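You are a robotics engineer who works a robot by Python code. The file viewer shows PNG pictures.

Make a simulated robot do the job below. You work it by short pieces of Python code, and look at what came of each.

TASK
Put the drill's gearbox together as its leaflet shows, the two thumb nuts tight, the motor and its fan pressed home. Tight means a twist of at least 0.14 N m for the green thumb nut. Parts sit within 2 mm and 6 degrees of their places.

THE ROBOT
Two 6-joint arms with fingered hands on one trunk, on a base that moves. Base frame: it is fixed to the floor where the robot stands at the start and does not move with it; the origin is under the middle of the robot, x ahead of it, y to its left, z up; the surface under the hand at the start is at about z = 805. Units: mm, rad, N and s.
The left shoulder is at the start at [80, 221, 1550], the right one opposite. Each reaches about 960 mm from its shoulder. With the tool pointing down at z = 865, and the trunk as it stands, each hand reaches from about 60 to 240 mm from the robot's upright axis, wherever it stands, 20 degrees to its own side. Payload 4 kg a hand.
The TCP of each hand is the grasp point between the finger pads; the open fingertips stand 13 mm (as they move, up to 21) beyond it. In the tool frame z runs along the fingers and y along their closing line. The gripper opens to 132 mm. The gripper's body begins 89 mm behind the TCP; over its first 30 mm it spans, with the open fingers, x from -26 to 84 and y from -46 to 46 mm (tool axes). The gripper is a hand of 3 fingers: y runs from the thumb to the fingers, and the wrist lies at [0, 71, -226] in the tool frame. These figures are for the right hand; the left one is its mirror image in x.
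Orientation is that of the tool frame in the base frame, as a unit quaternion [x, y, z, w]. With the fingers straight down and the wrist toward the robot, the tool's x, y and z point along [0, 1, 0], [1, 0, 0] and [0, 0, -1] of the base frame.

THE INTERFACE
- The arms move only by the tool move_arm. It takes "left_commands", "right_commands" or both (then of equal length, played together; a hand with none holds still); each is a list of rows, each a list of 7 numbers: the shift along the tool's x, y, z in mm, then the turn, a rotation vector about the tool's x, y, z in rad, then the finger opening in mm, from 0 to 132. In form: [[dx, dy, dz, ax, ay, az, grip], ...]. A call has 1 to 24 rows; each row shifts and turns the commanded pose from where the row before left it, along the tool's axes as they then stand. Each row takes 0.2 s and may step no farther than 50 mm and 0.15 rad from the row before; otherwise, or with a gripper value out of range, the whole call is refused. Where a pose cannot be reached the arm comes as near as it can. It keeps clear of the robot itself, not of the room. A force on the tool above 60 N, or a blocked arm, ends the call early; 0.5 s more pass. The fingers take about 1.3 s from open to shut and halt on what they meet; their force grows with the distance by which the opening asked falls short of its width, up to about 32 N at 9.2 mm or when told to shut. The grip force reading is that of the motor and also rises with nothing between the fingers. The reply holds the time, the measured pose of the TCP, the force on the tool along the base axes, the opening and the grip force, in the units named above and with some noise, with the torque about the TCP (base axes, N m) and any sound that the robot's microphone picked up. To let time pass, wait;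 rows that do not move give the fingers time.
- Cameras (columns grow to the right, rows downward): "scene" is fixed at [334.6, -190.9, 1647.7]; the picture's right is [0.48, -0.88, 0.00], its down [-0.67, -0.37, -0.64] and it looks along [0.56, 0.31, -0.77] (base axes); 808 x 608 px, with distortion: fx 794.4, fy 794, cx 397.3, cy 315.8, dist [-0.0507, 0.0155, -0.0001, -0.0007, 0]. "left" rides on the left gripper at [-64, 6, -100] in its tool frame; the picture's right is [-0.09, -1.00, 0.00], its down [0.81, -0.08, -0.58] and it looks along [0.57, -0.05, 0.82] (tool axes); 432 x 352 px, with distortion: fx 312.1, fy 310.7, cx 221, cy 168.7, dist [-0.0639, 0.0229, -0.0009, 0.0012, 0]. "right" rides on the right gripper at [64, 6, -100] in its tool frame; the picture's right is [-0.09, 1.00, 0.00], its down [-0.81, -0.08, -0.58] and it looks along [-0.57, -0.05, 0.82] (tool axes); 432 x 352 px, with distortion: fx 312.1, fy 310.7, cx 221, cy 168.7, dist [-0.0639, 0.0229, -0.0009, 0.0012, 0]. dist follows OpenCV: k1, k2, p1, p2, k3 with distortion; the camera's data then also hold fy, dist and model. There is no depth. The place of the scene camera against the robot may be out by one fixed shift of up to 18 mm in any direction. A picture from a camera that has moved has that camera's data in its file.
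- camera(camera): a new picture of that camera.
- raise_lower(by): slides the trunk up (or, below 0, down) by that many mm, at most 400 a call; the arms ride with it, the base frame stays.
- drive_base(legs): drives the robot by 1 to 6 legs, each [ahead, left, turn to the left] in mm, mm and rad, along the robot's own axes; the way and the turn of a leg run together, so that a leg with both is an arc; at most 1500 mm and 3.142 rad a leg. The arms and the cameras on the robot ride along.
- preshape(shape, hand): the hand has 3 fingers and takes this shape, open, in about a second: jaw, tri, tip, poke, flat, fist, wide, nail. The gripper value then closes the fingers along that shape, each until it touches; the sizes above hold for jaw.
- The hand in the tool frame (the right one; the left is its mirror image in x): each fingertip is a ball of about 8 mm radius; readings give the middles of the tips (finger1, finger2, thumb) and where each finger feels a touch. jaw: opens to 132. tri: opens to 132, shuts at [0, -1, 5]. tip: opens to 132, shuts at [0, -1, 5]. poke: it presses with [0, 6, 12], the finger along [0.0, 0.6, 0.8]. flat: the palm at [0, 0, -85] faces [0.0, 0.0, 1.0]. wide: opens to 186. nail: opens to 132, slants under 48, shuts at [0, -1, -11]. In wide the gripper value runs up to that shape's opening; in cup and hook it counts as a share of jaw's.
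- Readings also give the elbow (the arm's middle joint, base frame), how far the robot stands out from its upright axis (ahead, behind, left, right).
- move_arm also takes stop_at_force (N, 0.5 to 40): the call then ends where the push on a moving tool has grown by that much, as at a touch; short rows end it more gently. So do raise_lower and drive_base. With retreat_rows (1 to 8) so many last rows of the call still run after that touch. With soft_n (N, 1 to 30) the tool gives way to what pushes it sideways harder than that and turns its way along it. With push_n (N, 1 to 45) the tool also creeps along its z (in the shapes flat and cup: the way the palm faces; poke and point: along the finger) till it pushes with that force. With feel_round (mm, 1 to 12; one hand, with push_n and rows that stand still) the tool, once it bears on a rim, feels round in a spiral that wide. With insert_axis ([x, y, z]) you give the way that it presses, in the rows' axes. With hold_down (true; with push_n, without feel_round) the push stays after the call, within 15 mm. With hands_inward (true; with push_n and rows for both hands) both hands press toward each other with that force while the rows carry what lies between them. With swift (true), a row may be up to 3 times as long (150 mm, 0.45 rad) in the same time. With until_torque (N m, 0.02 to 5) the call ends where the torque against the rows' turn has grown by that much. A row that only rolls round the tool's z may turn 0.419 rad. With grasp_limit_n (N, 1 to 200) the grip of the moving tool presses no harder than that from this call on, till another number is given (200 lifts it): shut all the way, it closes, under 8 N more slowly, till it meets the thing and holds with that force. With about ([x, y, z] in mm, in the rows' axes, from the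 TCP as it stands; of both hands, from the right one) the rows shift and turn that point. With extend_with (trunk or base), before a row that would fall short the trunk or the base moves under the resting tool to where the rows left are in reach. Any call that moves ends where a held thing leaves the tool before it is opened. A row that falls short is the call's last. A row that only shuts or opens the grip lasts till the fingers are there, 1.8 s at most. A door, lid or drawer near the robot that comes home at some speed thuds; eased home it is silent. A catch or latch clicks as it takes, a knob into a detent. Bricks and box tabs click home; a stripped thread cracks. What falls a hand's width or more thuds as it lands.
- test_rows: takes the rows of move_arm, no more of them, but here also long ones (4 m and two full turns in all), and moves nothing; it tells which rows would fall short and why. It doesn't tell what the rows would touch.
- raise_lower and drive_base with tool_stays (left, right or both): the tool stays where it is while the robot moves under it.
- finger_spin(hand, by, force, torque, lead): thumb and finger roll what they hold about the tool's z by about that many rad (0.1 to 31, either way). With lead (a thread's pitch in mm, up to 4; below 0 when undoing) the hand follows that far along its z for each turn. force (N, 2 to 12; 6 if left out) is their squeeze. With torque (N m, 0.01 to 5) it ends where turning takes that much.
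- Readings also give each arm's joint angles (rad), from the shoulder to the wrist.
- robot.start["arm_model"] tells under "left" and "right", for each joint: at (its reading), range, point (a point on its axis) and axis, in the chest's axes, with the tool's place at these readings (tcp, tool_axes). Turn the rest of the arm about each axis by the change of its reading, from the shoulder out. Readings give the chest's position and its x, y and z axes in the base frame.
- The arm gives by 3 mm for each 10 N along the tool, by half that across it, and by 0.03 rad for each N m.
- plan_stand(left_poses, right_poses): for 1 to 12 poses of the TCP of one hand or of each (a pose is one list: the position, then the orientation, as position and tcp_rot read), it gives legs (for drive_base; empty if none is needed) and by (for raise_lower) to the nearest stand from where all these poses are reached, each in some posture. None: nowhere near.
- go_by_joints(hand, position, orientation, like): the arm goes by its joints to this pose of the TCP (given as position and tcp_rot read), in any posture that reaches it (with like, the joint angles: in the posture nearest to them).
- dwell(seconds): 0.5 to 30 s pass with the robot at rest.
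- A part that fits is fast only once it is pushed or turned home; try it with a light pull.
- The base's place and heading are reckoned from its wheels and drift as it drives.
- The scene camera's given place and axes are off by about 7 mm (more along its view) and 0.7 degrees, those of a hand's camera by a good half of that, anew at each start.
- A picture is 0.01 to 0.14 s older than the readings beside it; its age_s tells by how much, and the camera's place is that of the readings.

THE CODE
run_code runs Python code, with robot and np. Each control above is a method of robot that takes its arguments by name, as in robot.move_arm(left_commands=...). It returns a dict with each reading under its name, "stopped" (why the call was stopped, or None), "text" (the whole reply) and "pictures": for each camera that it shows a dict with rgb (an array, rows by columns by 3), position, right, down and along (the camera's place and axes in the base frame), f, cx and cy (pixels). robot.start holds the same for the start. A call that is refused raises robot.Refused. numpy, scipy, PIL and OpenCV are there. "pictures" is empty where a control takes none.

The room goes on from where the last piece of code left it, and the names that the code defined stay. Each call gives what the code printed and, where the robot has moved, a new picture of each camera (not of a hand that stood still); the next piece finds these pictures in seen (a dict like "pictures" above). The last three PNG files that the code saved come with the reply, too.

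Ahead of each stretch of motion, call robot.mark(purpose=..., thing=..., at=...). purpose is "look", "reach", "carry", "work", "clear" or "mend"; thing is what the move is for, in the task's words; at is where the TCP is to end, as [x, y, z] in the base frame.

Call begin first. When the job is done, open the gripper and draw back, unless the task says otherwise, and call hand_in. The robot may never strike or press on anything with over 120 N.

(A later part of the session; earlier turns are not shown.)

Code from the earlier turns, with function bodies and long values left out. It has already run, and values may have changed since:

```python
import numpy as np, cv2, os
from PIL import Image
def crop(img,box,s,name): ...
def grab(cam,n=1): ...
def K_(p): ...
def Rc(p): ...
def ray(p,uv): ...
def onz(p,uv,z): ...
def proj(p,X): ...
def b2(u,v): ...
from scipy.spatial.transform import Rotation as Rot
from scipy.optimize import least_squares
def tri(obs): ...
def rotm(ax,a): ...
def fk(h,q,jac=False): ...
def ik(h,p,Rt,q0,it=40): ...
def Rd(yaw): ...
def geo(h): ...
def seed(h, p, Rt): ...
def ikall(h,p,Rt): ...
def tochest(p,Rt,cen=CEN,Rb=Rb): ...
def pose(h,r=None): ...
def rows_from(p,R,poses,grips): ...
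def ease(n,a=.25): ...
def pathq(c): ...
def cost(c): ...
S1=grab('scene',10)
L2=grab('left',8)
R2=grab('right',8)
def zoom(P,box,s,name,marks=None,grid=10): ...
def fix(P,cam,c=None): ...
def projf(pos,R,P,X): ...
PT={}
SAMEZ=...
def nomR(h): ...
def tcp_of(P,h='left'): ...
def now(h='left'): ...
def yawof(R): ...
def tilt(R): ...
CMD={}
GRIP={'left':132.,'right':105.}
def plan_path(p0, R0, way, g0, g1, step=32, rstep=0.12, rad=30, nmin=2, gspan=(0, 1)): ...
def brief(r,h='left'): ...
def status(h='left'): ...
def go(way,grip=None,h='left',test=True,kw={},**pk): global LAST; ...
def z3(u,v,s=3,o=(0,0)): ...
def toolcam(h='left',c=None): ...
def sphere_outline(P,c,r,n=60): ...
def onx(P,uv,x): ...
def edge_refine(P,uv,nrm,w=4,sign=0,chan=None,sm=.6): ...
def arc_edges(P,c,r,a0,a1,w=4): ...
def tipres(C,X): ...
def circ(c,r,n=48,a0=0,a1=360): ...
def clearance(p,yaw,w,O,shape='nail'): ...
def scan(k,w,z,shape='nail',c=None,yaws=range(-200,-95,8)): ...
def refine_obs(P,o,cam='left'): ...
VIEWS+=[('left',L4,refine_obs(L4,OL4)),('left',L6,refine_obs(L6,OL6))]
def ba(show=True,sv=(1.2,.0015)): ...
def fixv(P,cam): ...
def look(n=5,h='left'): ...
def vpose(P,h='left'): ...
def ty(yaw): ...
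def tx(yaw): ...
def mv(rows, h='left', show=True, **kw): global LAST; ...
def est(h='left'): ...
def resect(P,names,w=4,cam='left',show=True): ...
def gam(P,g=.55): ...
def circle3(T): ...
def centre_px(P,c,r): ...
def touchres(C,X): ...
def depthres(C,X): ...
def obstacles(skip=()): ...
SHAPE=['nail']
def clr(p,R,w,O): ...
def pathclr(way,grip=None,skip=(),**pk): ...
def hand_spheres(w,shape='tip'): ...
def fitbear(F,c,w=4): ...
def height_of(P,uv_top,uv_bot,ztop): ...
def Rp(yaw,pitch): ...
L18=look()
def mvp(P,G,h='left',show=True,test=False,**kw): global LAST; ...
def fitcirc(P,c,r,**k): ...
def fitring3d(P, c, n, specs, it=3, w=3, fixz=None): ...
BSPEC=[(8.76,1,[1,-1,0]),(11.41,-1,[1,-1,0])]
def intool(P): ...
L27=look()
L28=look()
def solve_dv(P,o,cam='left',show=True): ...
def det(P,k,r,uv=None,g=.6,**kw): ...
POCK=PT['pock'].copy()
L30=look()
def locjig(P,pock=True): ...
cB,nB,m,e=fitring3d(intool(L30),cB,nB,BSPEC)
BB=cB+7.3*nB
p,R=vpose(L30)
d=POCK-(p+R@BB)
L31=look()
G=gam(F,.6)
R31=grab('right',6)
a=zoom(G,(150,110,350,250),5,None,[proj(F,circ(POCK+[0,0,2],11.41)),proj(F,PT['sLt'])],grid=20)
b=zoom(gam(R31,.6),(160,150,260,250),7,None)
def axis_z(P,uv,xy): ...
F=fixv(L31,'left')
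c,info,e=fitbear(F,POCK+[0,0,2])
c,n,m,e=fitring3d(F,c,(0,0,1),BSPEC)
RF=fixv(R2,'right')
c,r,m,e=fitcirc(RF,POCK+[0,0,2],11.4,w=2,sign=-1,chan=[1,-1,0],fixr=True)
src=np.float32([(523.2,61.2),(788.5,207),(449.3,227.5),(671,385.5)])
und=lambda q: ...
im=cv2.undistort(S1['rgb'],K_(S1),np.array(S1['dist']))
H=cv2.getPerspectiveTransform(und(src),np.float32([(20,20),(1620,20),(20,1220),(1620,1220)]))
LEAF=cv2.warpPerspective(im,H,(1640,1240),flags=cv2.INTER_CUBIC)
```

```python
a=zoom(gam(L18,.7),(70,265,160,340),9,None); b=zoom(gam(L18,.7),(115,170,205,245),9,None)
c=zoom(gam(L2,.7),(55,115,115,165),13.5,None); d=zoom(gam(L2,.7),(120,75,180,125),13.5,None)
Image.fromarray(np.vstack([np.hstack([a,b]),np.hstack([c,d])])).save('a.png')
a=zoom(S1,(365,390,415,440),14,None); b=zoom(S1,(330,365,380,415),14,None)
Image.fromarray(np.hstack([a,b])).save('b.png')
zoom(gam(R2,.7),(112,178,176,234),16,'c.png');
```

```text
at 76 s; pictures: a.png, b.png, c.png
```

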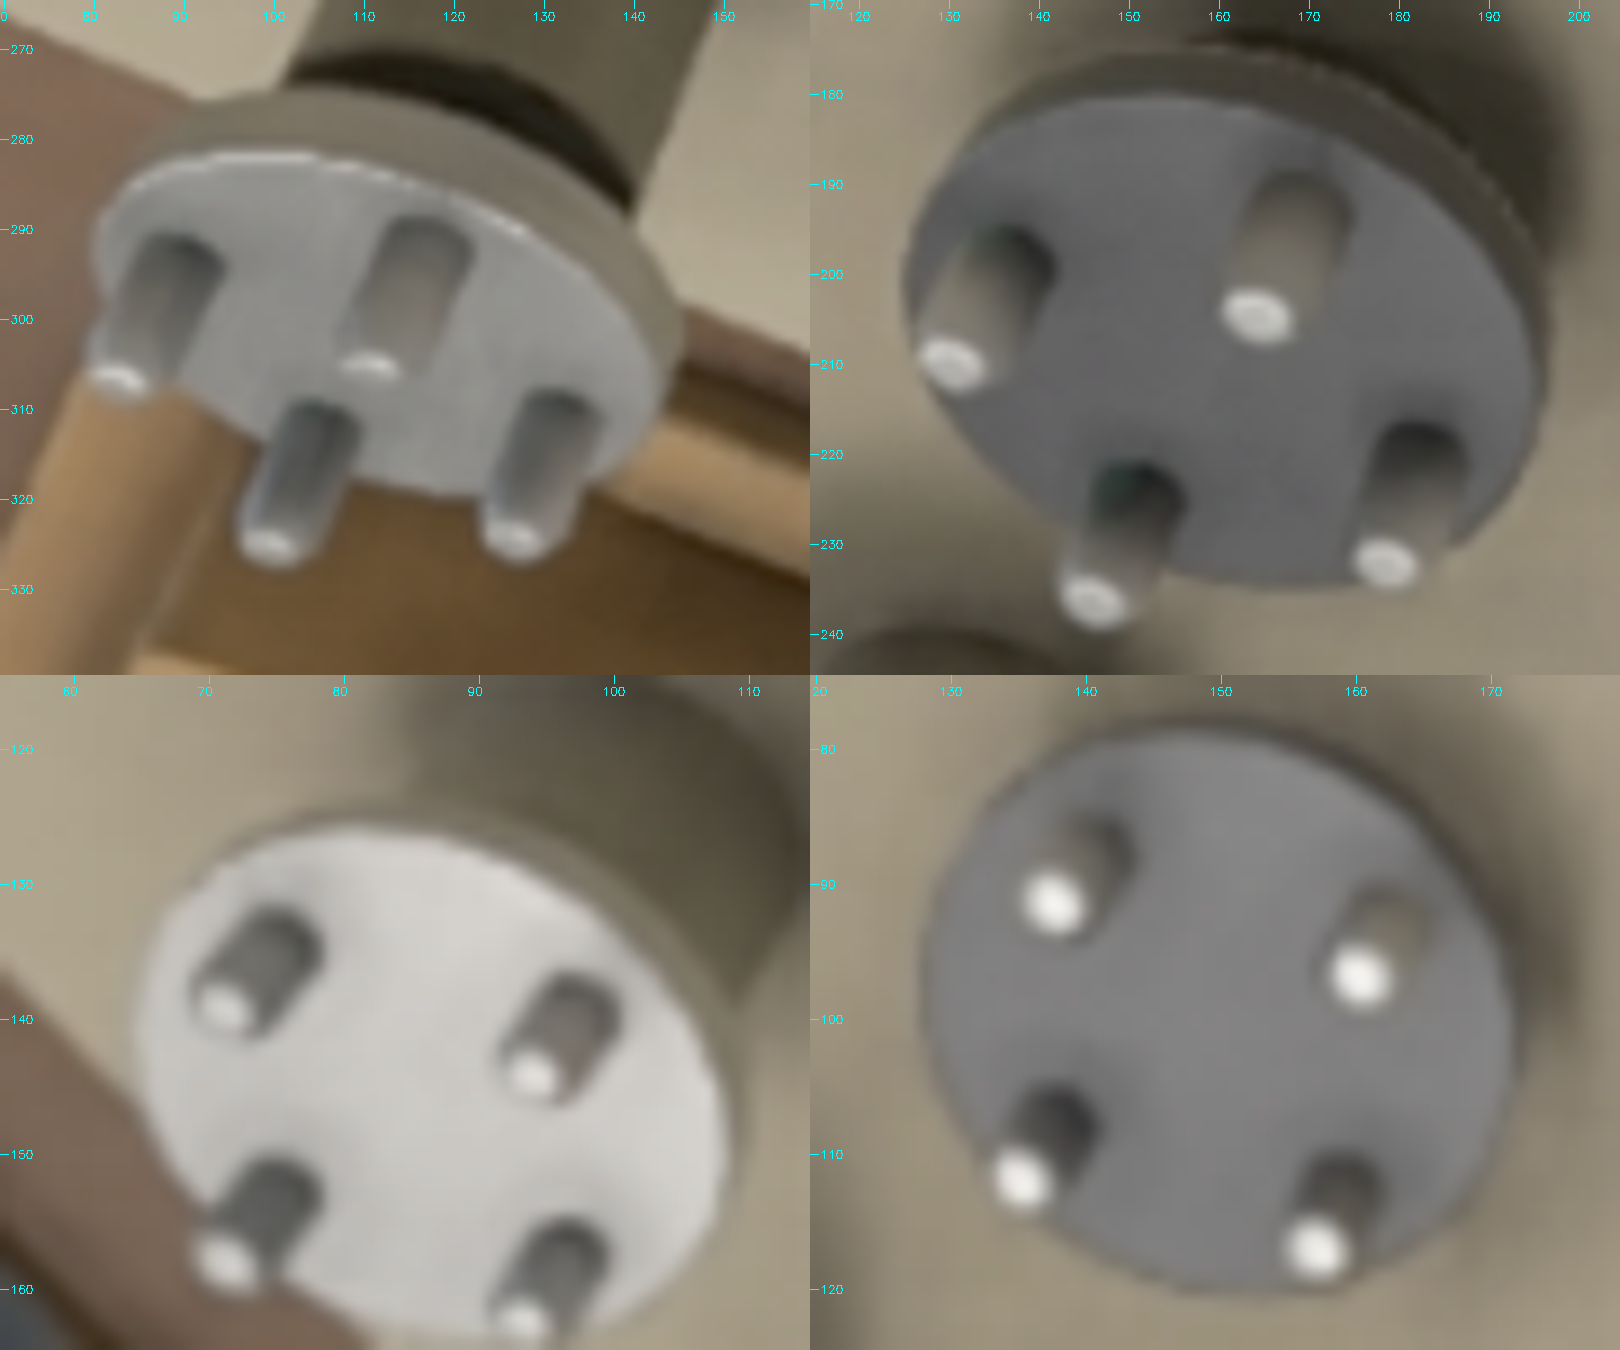

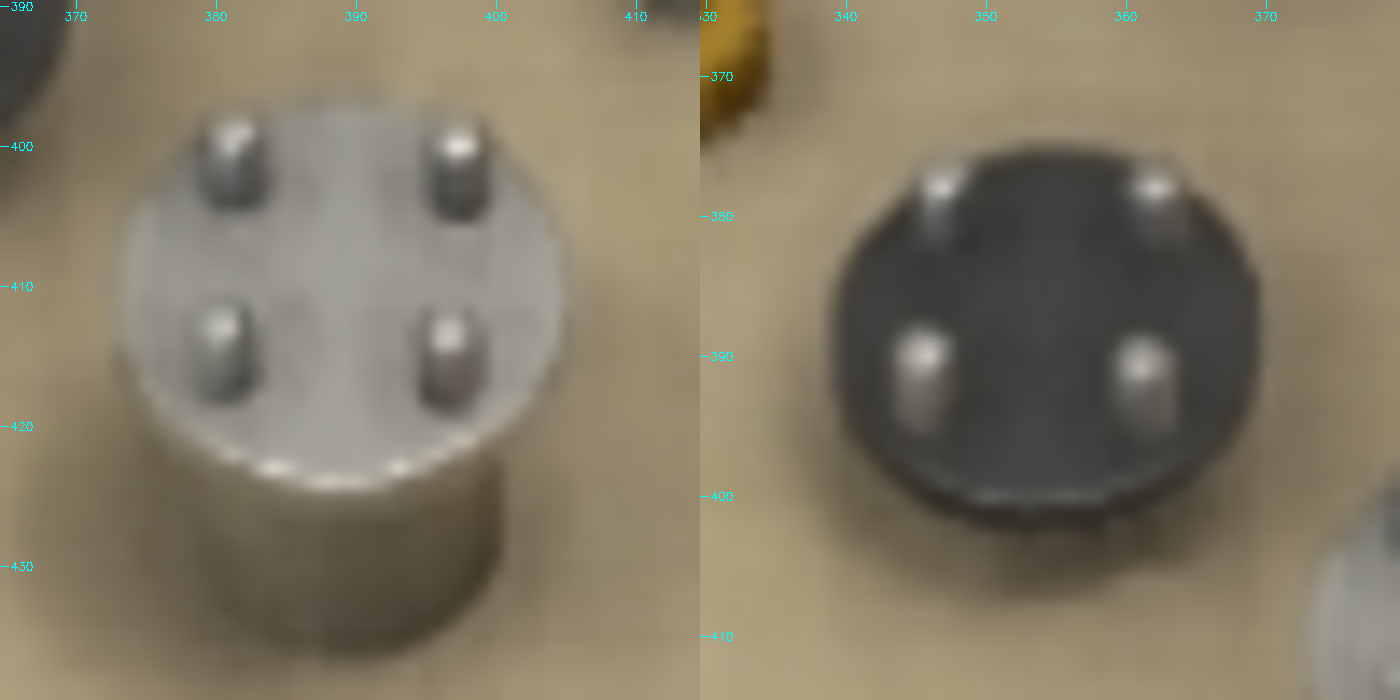

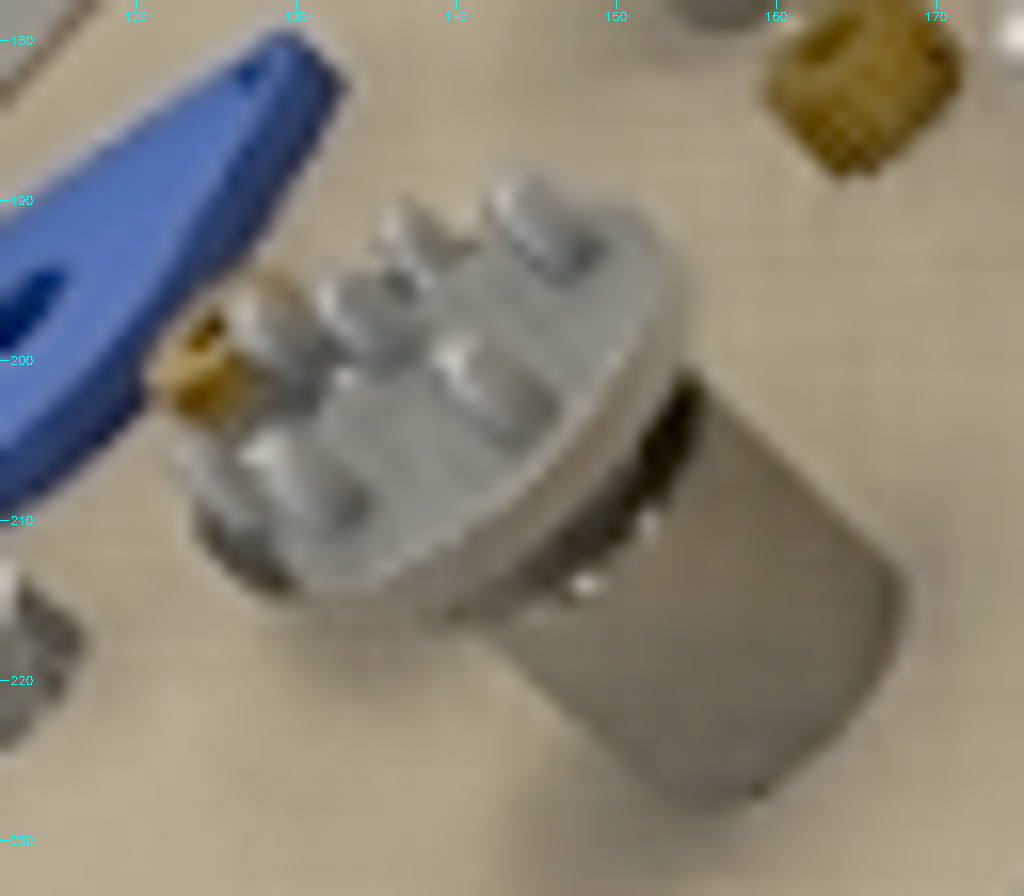

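```python
def view(P): return [o for c,Q,o in VIEWS if Q is P][0]
view(S1).update(spN=(381.2,399),spE=(397.3,399.8),spW=(380.4,413),spS=(396.7,413.5),dpN=(346.9,377.8),dpE=(362,378),dpW=(345.7,389.9),dpS=(361,390.7))
view(L18).update(spW=(82.7,306.9),spN=(110.7,305.5),spS=(99.6,325.4),spE=(126.5,324.6),dpW=(130.4,210.2),dpN=(164.4,204.7),dpS=(146.2,236.6),dpE=(178.6,232.2))
view(L2).update(spW=(71.2,138.9),spN=(93.9,144.1),spS=(71.2,158.2),spE=(93.3,162.5),dpW=(137.6,91.4),dpN=(160.4,96.9),dpS=(135.3,112),dpE=(157.1,117.1))
view(R2).update(spW=(127.6,205.6),spS=(139.6,199.6),spE=(143.8,190),spN=(132.6,196))
SAMEZ+=[['sp'+k for k in 'NESW'],['dp'+k for k in 'NESW']]
ba(show=False); TC=toolcam(); POCK=PT['pock'].copy(); ZM=float(PT['matB'][2])
def hd(a,b): d=a-b; return np.degrees(np.arctan2(d[1],d[0]))
STUD=hd(PT['sLt'],PT['sRt']); print('studs',STUD,POCK,ZM)
for s,k in (('sp','silver'),('dp','dark')):
    c=np.mean([PT[s+q] for q in 'NESW'],0); PT[k]=c
    print(k,c,'dia',np.linalg.norm(PT[s+'N']-PT[s+'S']),np.linalg.norm(PT[s+'E']-PT[s+'W']),'head',hd(PT[s+'N'],PT[s+'S']),hd(PT[s+'E'],PT[s+'W'])+90)
    for P_ in (L18,L2):
        F=gam(fixv(P_,'left'),.7)
        for dz in (8,9,10):
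            cc,r,m,e=fitcirc(F,c-[0,0,dz],18,w=2); print('   ',dz,axis_z(F,proj(F,cc),c),r,round(m,2))
F=fixv(L18,'left')
for k,top,bot in (('silver',(103,281),(105.3,274)),('dark',(157,180),(158.5,174.8))): print(k,'thick',height_of(F,top,bot,PT[k][2]-9))
```

```text
studs 71.3125184781872 [766.16 -61.32 850.72] 809.4820503458092
silver [781.91  79.32 856.63] dia 27.18978270525074 27.108078594695037 head 71.52268398738948 70.19642265323918
    8 (np.float64(847.8222200585678), np.float64(0.5643525258775951)) 18.83688244718685 0.36
    9 (np.float64(847.474797474586), np.float64(0.04686879194087694)) 19.52741503980302 0.17
    10 (np.float64(847.2663735200641), np.float64(0.022226308166350777)) 19.755588045258097 0.14
    8 (np.float64(847.1952092911066), np.float64(0.1109052932282575)) 19.113963566310417 0.07
    9 (np.float64(847.1597051798965), np.float64(0.12442008278529905)) 19.177525390135806 0.07
    10 (np.float64(847.1942944659047), np.float64(0.095154840147371)) 19.257196756558635 0.09
dark [803.09 140.92 833.98] dia 27.049739609878095 27.02376726555795 head 71.18223443592532 71.1844908294238
    8 (np.float64(824.8854528795314), np.float64(0.1273972855210063)) 19.209790364195104 0.07
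    9 (np.float64(824.8053779245533), np.float64(0.08941078812280619)) 19.406718261203206 0.07
    10 (np.float64(824.5436157951007), np.float64(0.009703013893162919)) 19.403127454373433 0.07
    8 (np.float64(825.487131330912), np.float64(0.0006365284260809905)) 19.362206697474186 0.12
    9 (np.float64(825.4698528866969), np.float64(0.009999936590252787)) 19.446974719342013 0.11
    10 (np.float64(825.4321606825335), np.float64(0.037781772825094026)) 19.514059447827595 0.11
silver thick (np.float64(4.399999999999977), np.float64(1.0482078578959555))
dark thick (np.float64(4.2000000000000455), np.float64(0.9363965234479554))
at 76 s; pictures: none, as the robot has not moved
```

```python
robot.mark(purpose='clear',thing='bearing',at=[767,-58,925])
SIL_=PT['silver'].copy(); p0=CMD['left'][0]
way=[((p0[0],p0[1],928),Rp(-182,-1)),((SIL_[0]+1,SIL_[1]-20,928),Rp(-182,-2)),((SIL_[0]+1.5,SIL_[1],900),Rp(-182,-2))]
P,gs=plan_path(*CMD['left'],way,27,27,step=26,rad=22); O=obstacles(); print([clr(p,R,g,O) for (p,R),g in zip(P,gs)])
robot.mark(purpose='reach',thing='silver carrier',at=[783,79,850])
go(way,grip=27,step=26,rad=22,kw=dict(grasp_limit_n=200))
LAST=robot.preshape(shape='tip',hand='left'); GRIP['left']=132; SHAPE[0]='tip'
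mv([((0,0,-1),45),((0,0,-2),45),((0,0,-3),45),((0,0,-5),45),((0,0,-6),45),((0,0,-3),45)])
L32=look(); F=fixv(L32,'left')
zoom(gam(L32,.7),(100,20,380,260),5,'a.png',[proj(F,PT[k]) for k in PT],grid=20);
```

```text
[(14.0, 'stud'), (14.0, 'stud'), (14.1, 'stud'), (29.6, 'stud'), (26.8, 'stud'), (31.9, 'stud'), (41.8, 'stud'), (59.6, 'stud'), (68.0, 'silver'), (55.2, 'silver'), (48.0, 'silver')]
t 79.1 stop: None | F [0.8, 0.6, 0.3] T [-0.02, 0.0, -0.03] w 27.3 ff 0.0
   left_fingertips: [[-11.7, 21.7, -11.3], [12.6, 21.4, -10.4], [0.1, -21.5, -12.2]]
tcp [783.92  80.61 899.28] yaw -182.10 tilt [-2.02  0.22] | cmd [783.41  79.32 900.  ] -182.00
t 81.7 stop: None | F [0.5, 0.7, 0.3] T [0.05, -0.01, 0.0] w 39.3 ff 0.0
   left_fingertips: [[-12.0, 25.9, 3.7], [11.9, 26.1, 3.8], [-0.1, -24.8, 2.8]]
   est [784.33  79.61 880.94] moved [  0.64  -1.01 -18.59] cmd [783.41  79.32 880.  ] yaw -182.25
at 82 s; pictures: scene, left, a.png
```

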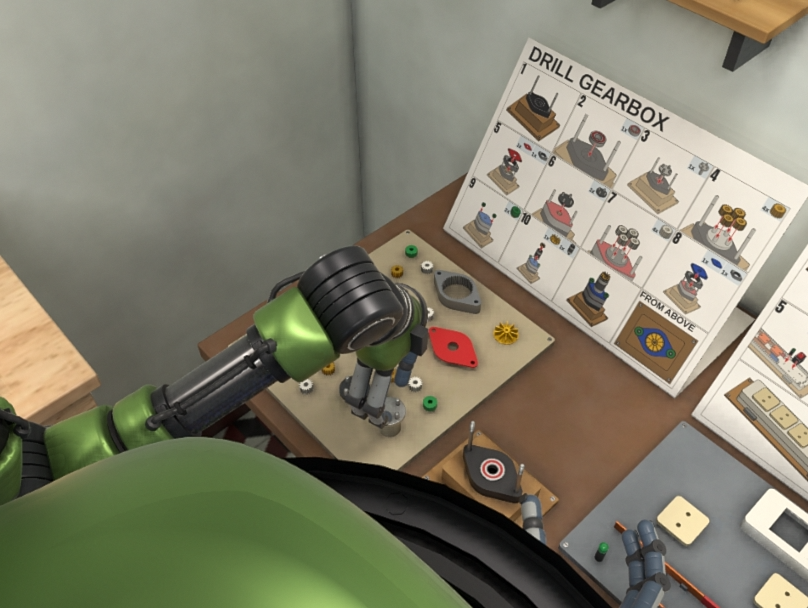

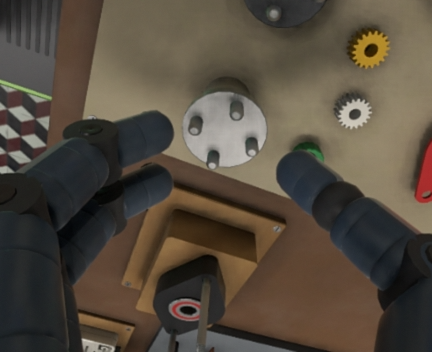

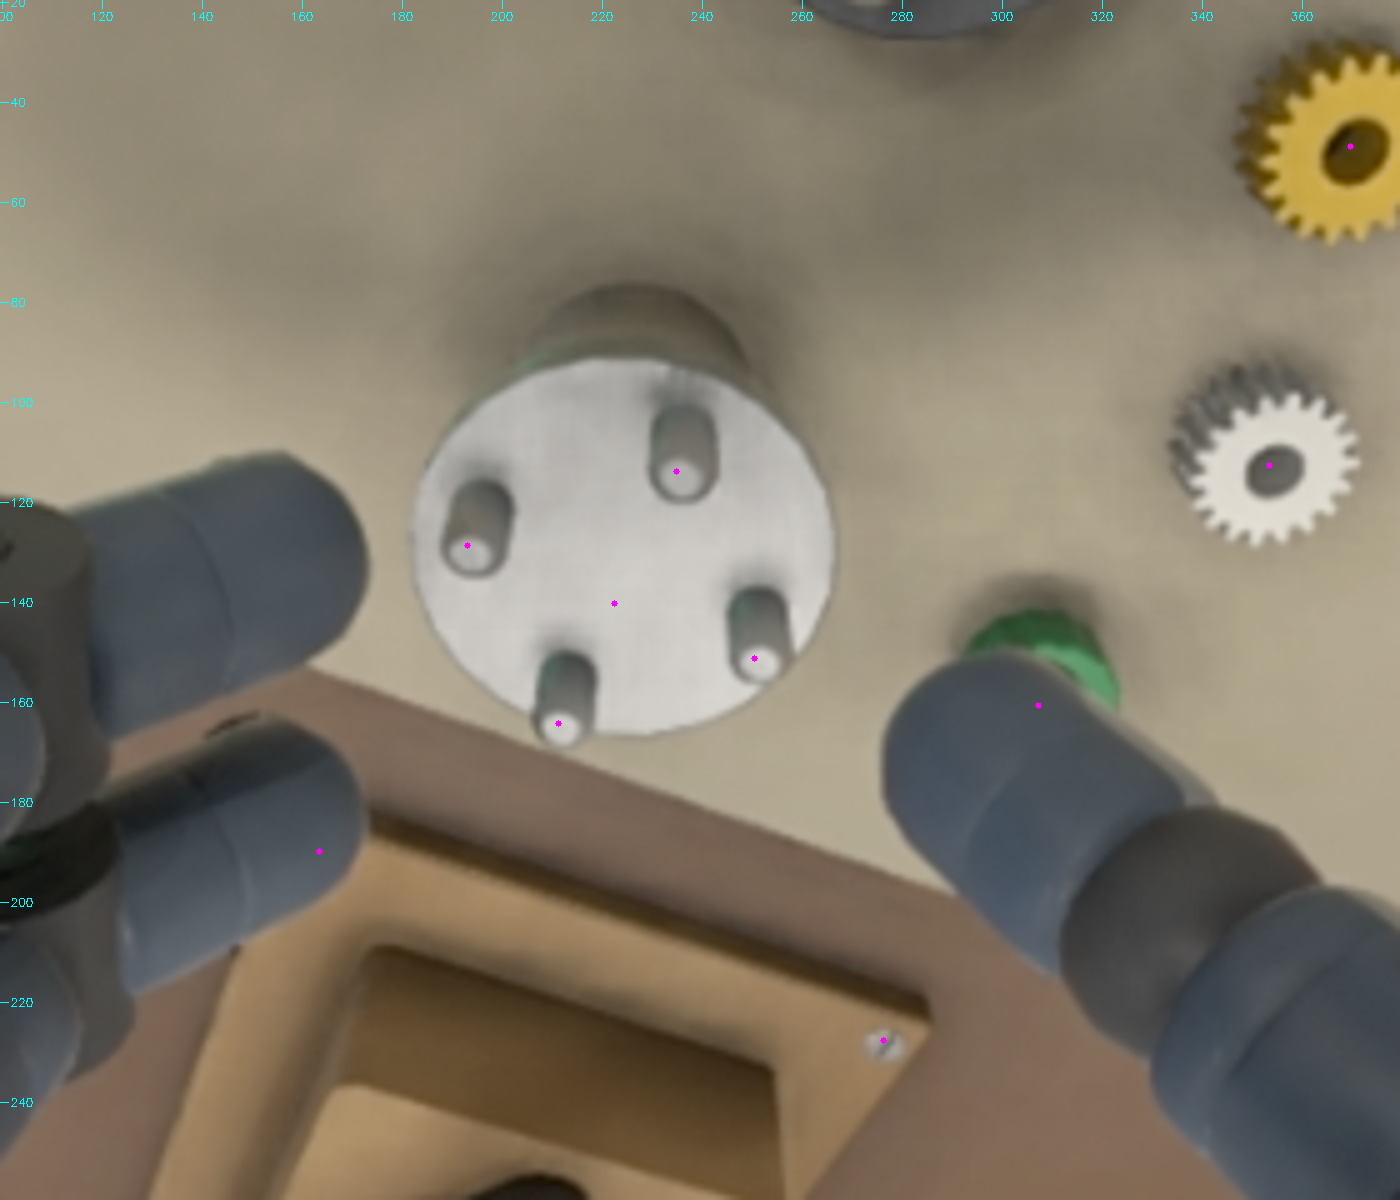

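```python
SPEC={k:dict(r=3.0,sign=1) for k in ('g1','g2','g3','g4','w1','w2','w3','w4')}
SPEC.update({k:dict(r=2.85,sign=1) for k in ('rAF','rAN','rBL','rBR','blueF','blueN')}); SPEC.update({k:dict(r=2.85,sign=0) for k in ('redL','redR')})
SPEC.update({k:dict(r=2.85,sign=-1) for k in ('b1','b2','b3','b4')}); SPEC.update({s+q:dict(r=1.6,sign=-1) for s in ('sp','dp') for q in 'NESW'})
SPEC.update(nutA=dict(r=2.5,sign=1),nutB=dict(r=2.5,sign=1),sLt=dict(r=1.52,sign=0),sRt=dict(r=1.52,sign=0))
def autoloc(P,names,add=True,show=True,extra={}):
    o={}
    for it in range(2):
        F=gam(fixv(P,'left'),.7); o=dict(extra); rep=[]
        for k in names:
            s=SPEC[k]; u=proj(F,PT[k])
            if not(4<u[0]<428 and 4<u[1]<348): continue
            px=312/np.linalg.norm(PT[k]-F['position'])
            c,r,m,e=fitcirc(F,PT[k],s['r'],w=min(4,s['r']*px*.9) if it==0 else 1.6,sign=s['sign'],thr=1.5,it=3)
            if len(e)>=34 and m<.12 and abs(r-s['r'])<.35: o[k]=tuple(proj(F,c))
            else: rep.append((k,round(float(r),2),round(m,2),len(e)))
        if o: solve_dv(P,o,show=show and it==1)
    if show and rep: print('rejected',rep)
    if add and len(o)>=3: VIEWS.append(('left',P,o))
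    return o
autoloc(L32,['spN','spE','spS','spW','g4','w4','b2'])
ba(show=False); TC=toolcam(); POCK=PT['pock'].copy(); SIL_=np.mean([PT['sp'+q] for q in 'NESW'],0); F=gam(fixv(L32,'left'),.7)
cc,r,m,e=fitcirc(F,SIL_-[0,0,9.2],19.3,w=2,sign=-1); zt=axis_z(F,proj(F,cc),SIL_); print(SIL_,zt,r,m)
p,R=vpose(L32); tgt=np.r_[SIL_[:2],zt[0]-2.4]; d=tgt-(p+R@np.array([0,1.3,4.7])); print(d)
mv([((d[0]*.5,d[1]*.5,-5),45),((d[0]*.5,d[1]*.5,-9),45),((0,0,-9),45),((0,0,d[2]+25),45),((0,0,-2),45)])
L33=look(); autoloc(L33,['spN','spE','spS','spW','g4','w4','b2'],add=False); p,R=vpose(L33); print([p+R@t for t in L33['tips']],R.T@(tgt-p))
zoom(gam(L33,.7),(100,60,380,260),5,'a.png',grid=20);
```

```text
loc ['spN', 'spE', 'spS', 'spW', 'g4', 'w4'] dv-prior [-0.39  0.31 -0.43] [0.01 0.03 0.02] res 0.31 tcp [783.94  79.92 880.51]
rejected [('b2', 3.41, 0.14, 48)]
[781.97  79.32 856.66] (np.float64(847.3368207379025), np.float64(0.030200494428875988)) 19.131844007522574 0.05080174018064554
[ -0.58  -0.63 -30.87]
t 83.5 stop: None | F [0.2, -1.0, -0.1] T [-0.02, -0.01, -0.01] w 45.7 ff 0.0
   left_fingertips: [[-12.1, 29.8, 5.5], [12.1, 30.0, 4.9], [0.1, -31.8, 4.0]]
   est [782.15  78.69 850.37] moved [ -2.18  -0.92 -30.57] cmd [782.83  78.7  849.13] yaw -182.18
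loc ['spN', 'spE', 'spS', 'spW', 'g4', 'w4'] dv-prior [ 0.11  0.17 -0.9 ] [ 0.02 -0.02 -0.01] res 0.31 tcp [782.26  78.85 849.48]
rejected [('b2', 3.01, 0.22, 48)]
[array([752.78,  92.11, 845.05]), array([751.67,  67.93, 845.57]), array([813.88,  77.56, 844.38])] [-0.44  0.15  4.55]
at 83 s; pictures: scene, left, a.png
```

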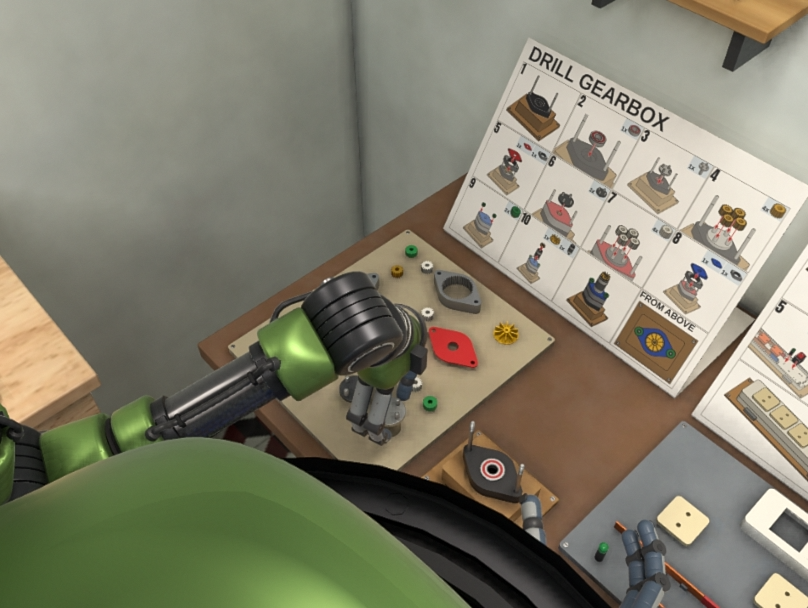

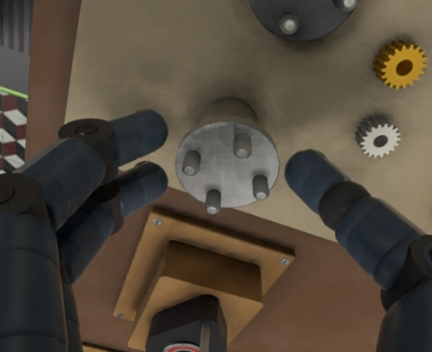

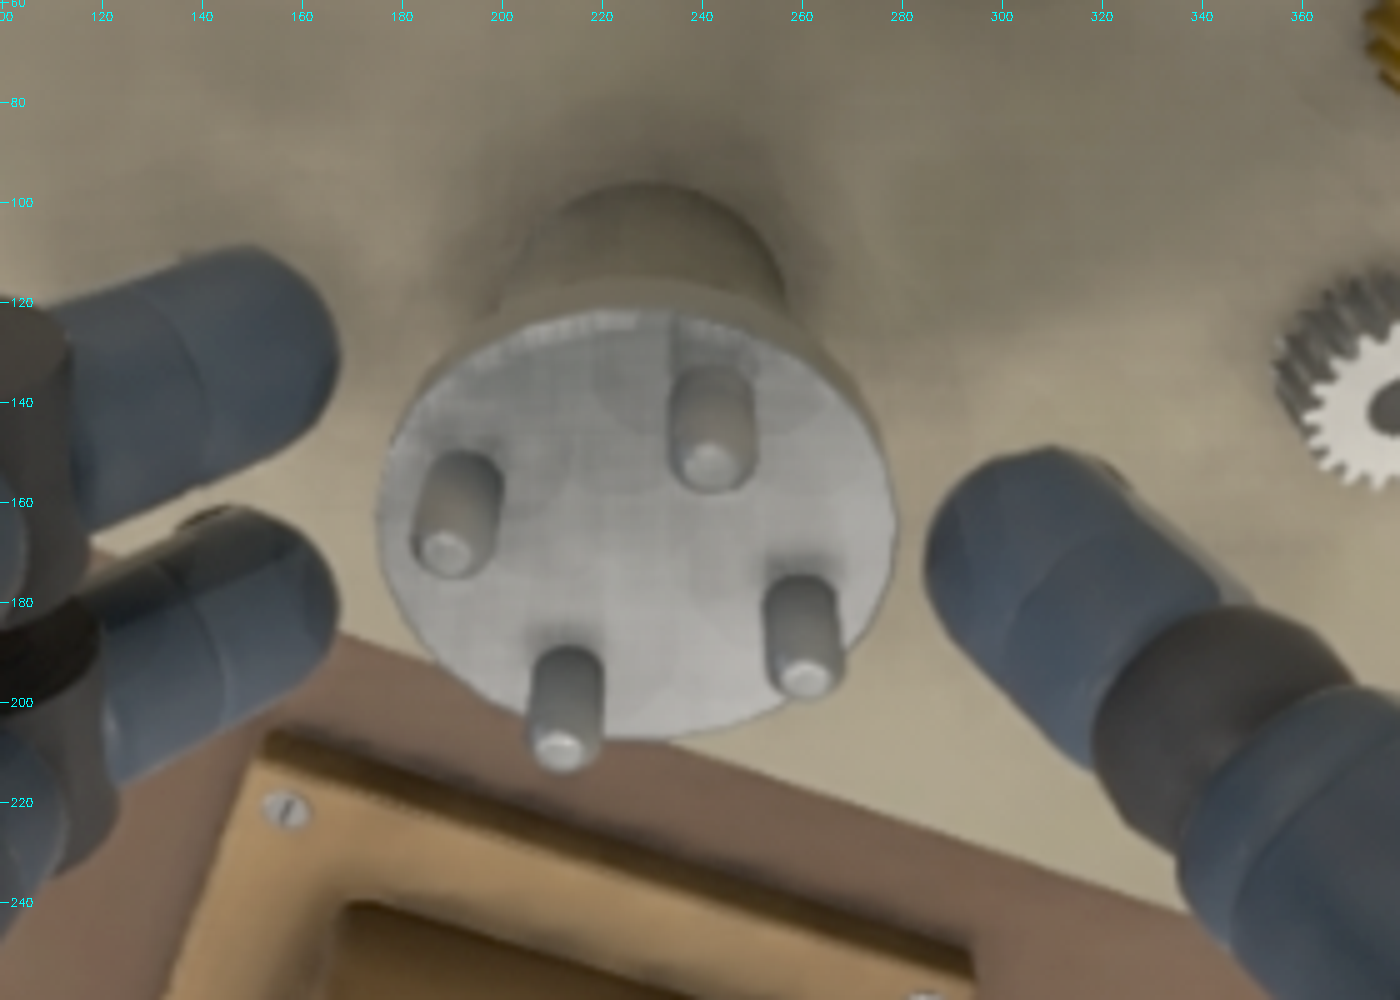

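```python
mv([((0,0,0),0)],grasp_limit_n=7)
L34=look()
ok=LAST['left_width']>28 and all(t is not None for t in LAST['left_touch'])
if ok:
    robot.mark(purpose='carry',thing='silver carrier',at=[767,-61,866])
    mv([((0,0,3),0),((0,0,6),0),((0,0,9),0),((0,0,11),0),((0,0,12),0),((0,0,9),0)])
    L35=look(); R35=grab('right',6)
    Image.fromarray(np.hstack([zoom(gam(L34,.7),(150,95,310,235),5,None),zoom(gam(L35,.7),(150,95,310,235),5,None)])).save('a.png')
    zoom(gam(R35,.7),(70,120,190,240),8,'b.png')
```

```text
t 84.7 stop: None | F [-0.3, 0.7, 0.7] T [0.0, 0.01, 0.03] w 32.4 ff 7.1
   left_mean force: [0.15, 0.24, 0.39]
   left_fingertips: [[-12.2, 24.2, 4.9], [11.5, 23.9, 5.6], [0.0, -24.8, 4.2]]
   left_touch: [[-9.4, 19.0, 5.4], [8.2, 17.5, 4.2], [-0.6, -18.4, 4.0]]
   est [782.4   78.74 850.27] moved [ 0.25  0.05 -0.1 ] cmd [782.83  78.7  849.13] yaw -182.18
t 86.5 stop: None | F [0.4, -0.1, -1.0] T [0.01, 0.04, 0.01] w 33.1 ff 6.9
   left_fingertips: [[-12.2, 24.2, 4.9], [11.5, 23.9, 5.6], [0.0, -24.8, 4.2]]
   left_touch: [[-9.2, 19.4, 4.5], [9.1, 18.0, 4.5], [-1.9, -18.2, 4.1]]
   est [783.24  78.48 898.43] moved [ 0.84 -0.26 48.16] cmd [782.83  78.7  899.13] yaw -182.18
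at 87 s; pictures: scene, left, a.png, b.png
```

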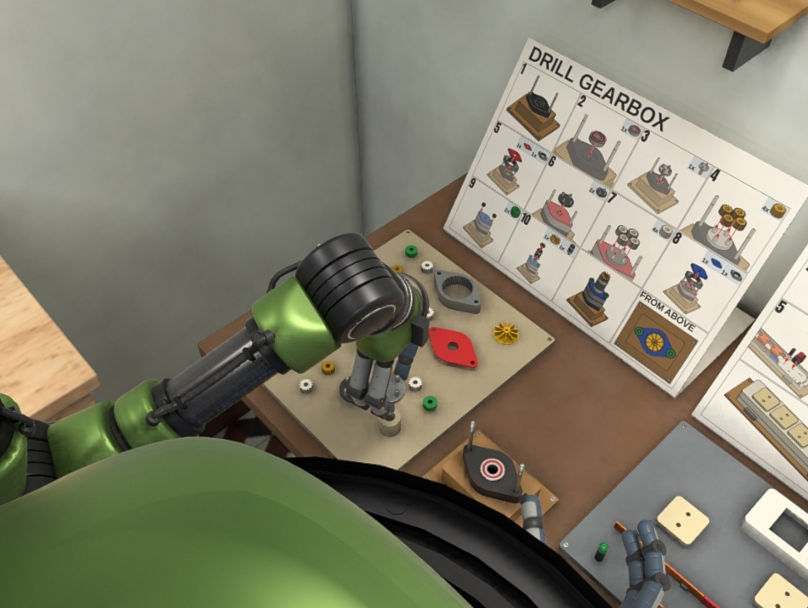

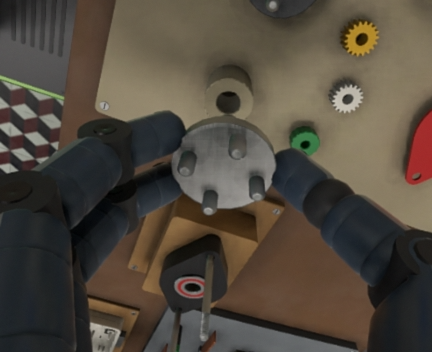

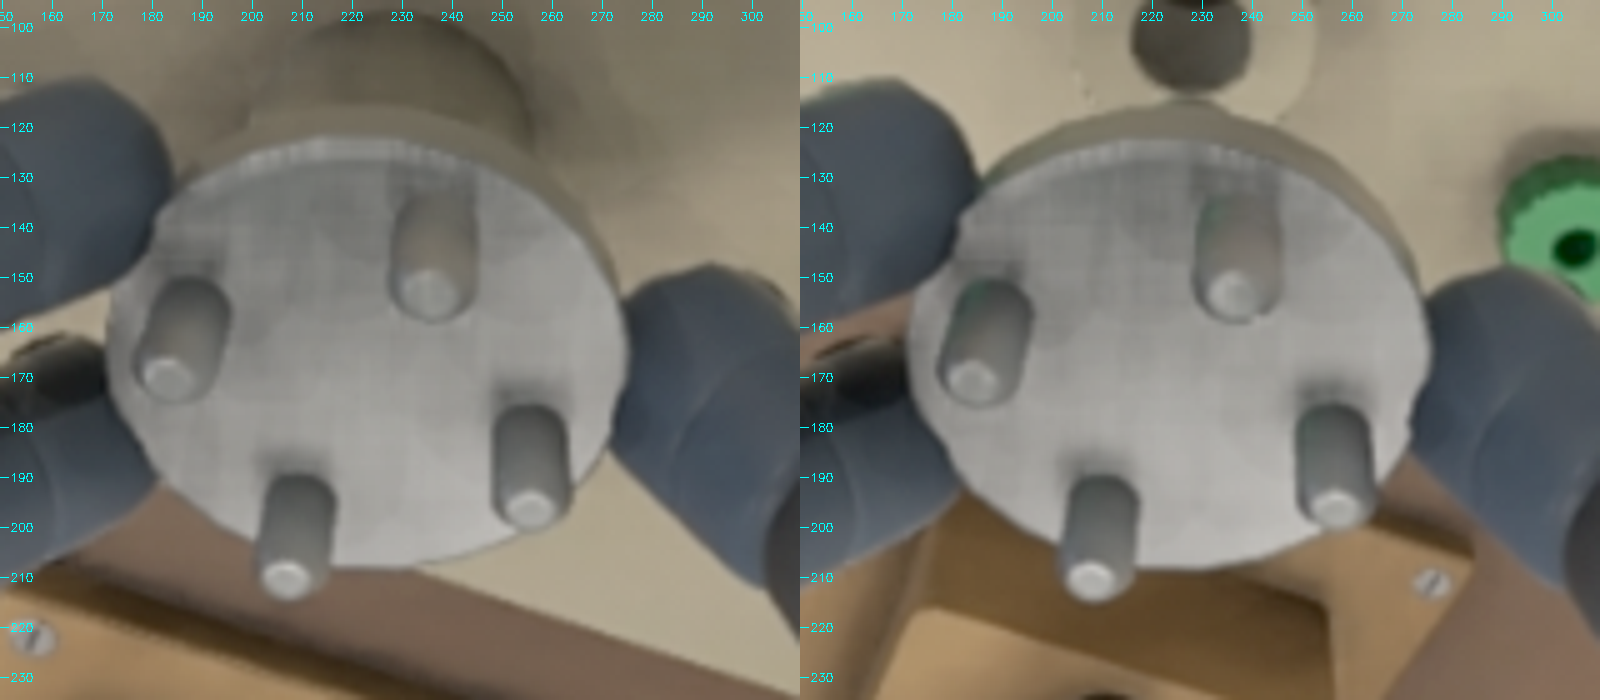

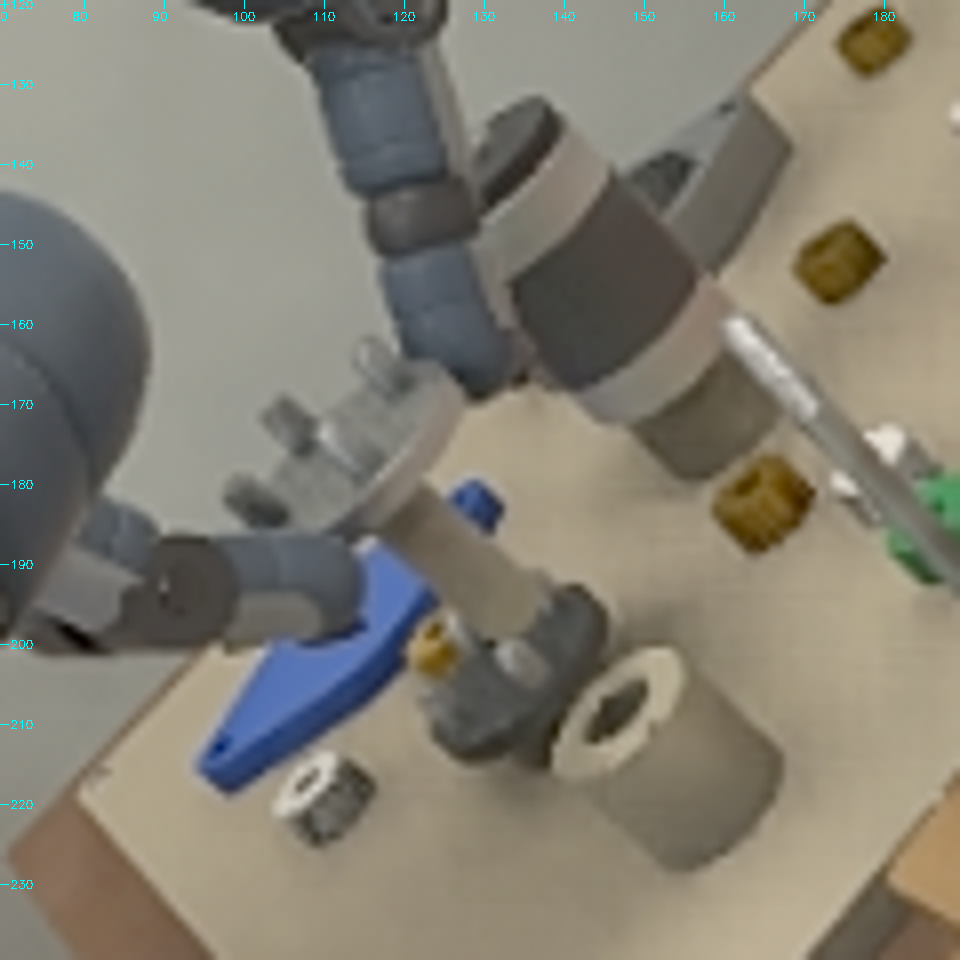

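```python
def fit_carrier(P,c,R0,rd=19.15,hp=9.3,disc=True):
    # c: centre of pin tips; R0: carrier axes (z up), all in P's frame
    G=gam(P,.7); x=np.r_[c,0,0,0]; loc=np.array([[13.53,0,0],[0,13.53,0],[-13.53,0,0],[0,-13.53,0]])
    for it in range(2):
        Rk=Rot.from_rotvec(x[3:]).as_matrix()@R0; U=[];I=[]
        for i,q in enumerate(loc):
            cc,r,m,e=fitcirc(G,x[:3]+Rk@q,1.55,w=3 if it==0 else 1.6,sign=-1,thr=1.,it=3)
            if len(e)>30 and m<.13 and abs(r-1.55)<.35: U.append(proj(G,cc)); I.append(i)
        t=np.linspace(0,2*np.pi,72,endpoint=False); ring=lambda t:x[:3]+np.c_[rd*np.cos(t),rd*np.sin(t),-hp+0*t]@Rk.T
        uv=proj(G,ring(t)); tg=proj(G,ring(t+.01))-uv; nr=np.c_[tg[:,1],-tg[:,0]]; nr/=np.linalg.norm(nr,axis=1)[:,None]
        e,s=edge_refine(G,uv,nr,2,0); e=e[s>3]
        def f(y):
            Rk=Rot.from_rotvec(y[3:]).as_matrix()@R0; out=[((proj(G,y[:3]+loc[I]@Rk.T)-np.array(U))/.2).ravel()]
            if disc:
                n=Rk[:,2]; c0=y[:3]-hp*n; d=ray(G,e); X=G['position']+d*(((c0-G['position'])@n)/(d@n))[:,None]; out.append((np.linalg.norm(X-c0,axis=1)-rd)/.3)
            return np.concatenate(out)
        s=least_squares(f,x,loss='cauchy'); x=s.x
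    return x[:3],Rot.from_rotvec(x[3:]).as_matrix()@R0,I,np.abs(s.fun[:2*len(I)]).max()*.2
RK=rotm((0,0,1),np.radians(STUD))
for P_ in (L33,L34,L35):
    p,R=vpose(L33); c0=R.T@(SIL_-p)+(np.array([0,1.7,0]) if P_ is not L33 else 0)
    c,Rk,I,m=fit_carrier(intool(P_),c0,R.T@RK); W=R@Rk; print(c,I,round(m,2),'tilt',np.degrees(W[:2,2]),'yaw',hd(W[:,0],0),'tip',c-47*Rk[:,2])
cC,RkC=c,Rk
```

```text
[-0.75  0.63 -7.67] [0, 1, 2, 3] 0.5 tilt [0.36 0.48] yaw 71.34533248172829 tip [-0.17 -0.7  39.31]
[-0.47  2.47 -7.79] [0, 1, 2, 3] 0.3 tilt [-2.2   0.74] yaw 71.98900549278407 tip [ 0.23 -0.96 39.08]
[-0.44  2.13 -7.98] [0, 1, 2, 3] 0.46 tilt [-1.59  0.79] yaw 72.24364447286476 tip [ 0.32 -0.81 38.92]
at 87 s; pictures: none, as the robot has not moved
```

```python
def upright(R,n,yaw_fix=0):
    w=R@n; w=w*np.sign(w[2]); ax=np.cross(w,[0,0,1.]); return rotm((0,0,1),np.radians(yaw_fix))@Rot.from_rotvec(ax).as_matrix()@R
p,R=vpose(L35); nC=RkC[:,2]+R.T@np.radians([-.35,-.45,0]); nC/=np.linalg.norm(nC); TIPC=cC-47*nC
dR=CMD['left'][1]@R.T; Rt=upright(R,nC,-.8); off=np.array([.6,-.5,.6])
pT=POCK+[0,0,2+11]-Rt@TIPC+off; print(pT,tilt(Rt)); Rc_=dR@Rt; p0=CMD['left'][0]
way=[((p0[0]-2,p0[1]-30,960),Rc_),((pT[0],pT[1],962),Rc_),(pT,Rc_)]
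P,gs=plan_path(*CMD['left'],way,33,33,step=24,rad=16); print(np.array([p+R@TIPC for p,R in P]))
go(way,grip=0,step=24,rad=16)
L36=look(); R36=grab('right',8); autoloc(L36,['b1','b2','b3','b4','sLt']); F=fixv(L36,'left')
cC,RkC,I,m=fit_carrier(intool(L36),cC,RkC); p,R=vpose(L36); W=R@RkC; print(cC,I,m,'tilt',np.degrees(W[:2,2]),'yaw',hd(W[:,0],0),'tip',p+R@(cC-47*RkC[:,2]),POCK)
RF=fixv(R2,'right'); RF['rgb']=R36['rgb']
a=zoom(gam(F,.7),(160,20,330,220),4.5,None,[proj(F,circ(POCK+[0,0,2],11.41)),proj(F,PT['sLt'])],grid=20); b=zoom(gam(RF,.7),(155,135,245,225),10,None,[proj(RF,circ(POCK+[0,0,z],6,24)) for z in (2,13,35)])
Image.fromarray(np.hstack([a,b])).save('a.png')
```

```text
[768.39 -62.29 903.26] [-3.89  0.67]
[[782.17  75.28 867.34]
 [781.48  69.01 880.18]
 [780.48  59.95 898.73]
 [778.97  46.41 917.82]
 [776.39  23.34 921.57]
 [773.73  -0.37 922.  ]
 [771.07 -24.08 922.43]
 [768.41 -47.79 922.77]
 [766.83 -61.94 907.32]
 [766.82 -61.95 886.64]
 [766.82 -61.95 872.33]
 [766.82 -61.95 864.37]]
t 89.5 stop: None | F [-0.6, -0.1, -1.3] T [0.01, 0.0, 0.01] w 33.1 ff 6.9
   left_fingertips: [[-12.2, 24.2, 4.9], [11.5, 23.9, 5.6], [0.0, -24.8, 4.2]]
   left_touch: [[-9.2, 19.8, 5.3], [9.5, 17.6, 4.6], [-0.7, -17.9, 3.6]]
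tcp [770.34 -60.75 901.17] yaw -182.98 tilt [-4.    0.62] | cmd [768.39 -62.29 903.26] -182.79
loc ['b2', 'sLt'] dv-prior [-1.44 -0.26 -0.85] [-0.06 -0.01 -0.03] res 0.39 tcp [768.78 -61.88 900.94]
rejected [('b3', 3.18, 0.06, 29), ('b4', 2.85, 9.0, 0)]
[-0.98  1.98 -8.72] [1, 2] 0.7978647083102146 tilt [0.7  0.36] yaw 70.48406247475157 tip [766.9  -61.18 862.79] [766.23 -61.33 850.77]
at 89 s; pictures: scene, left, a.png
```

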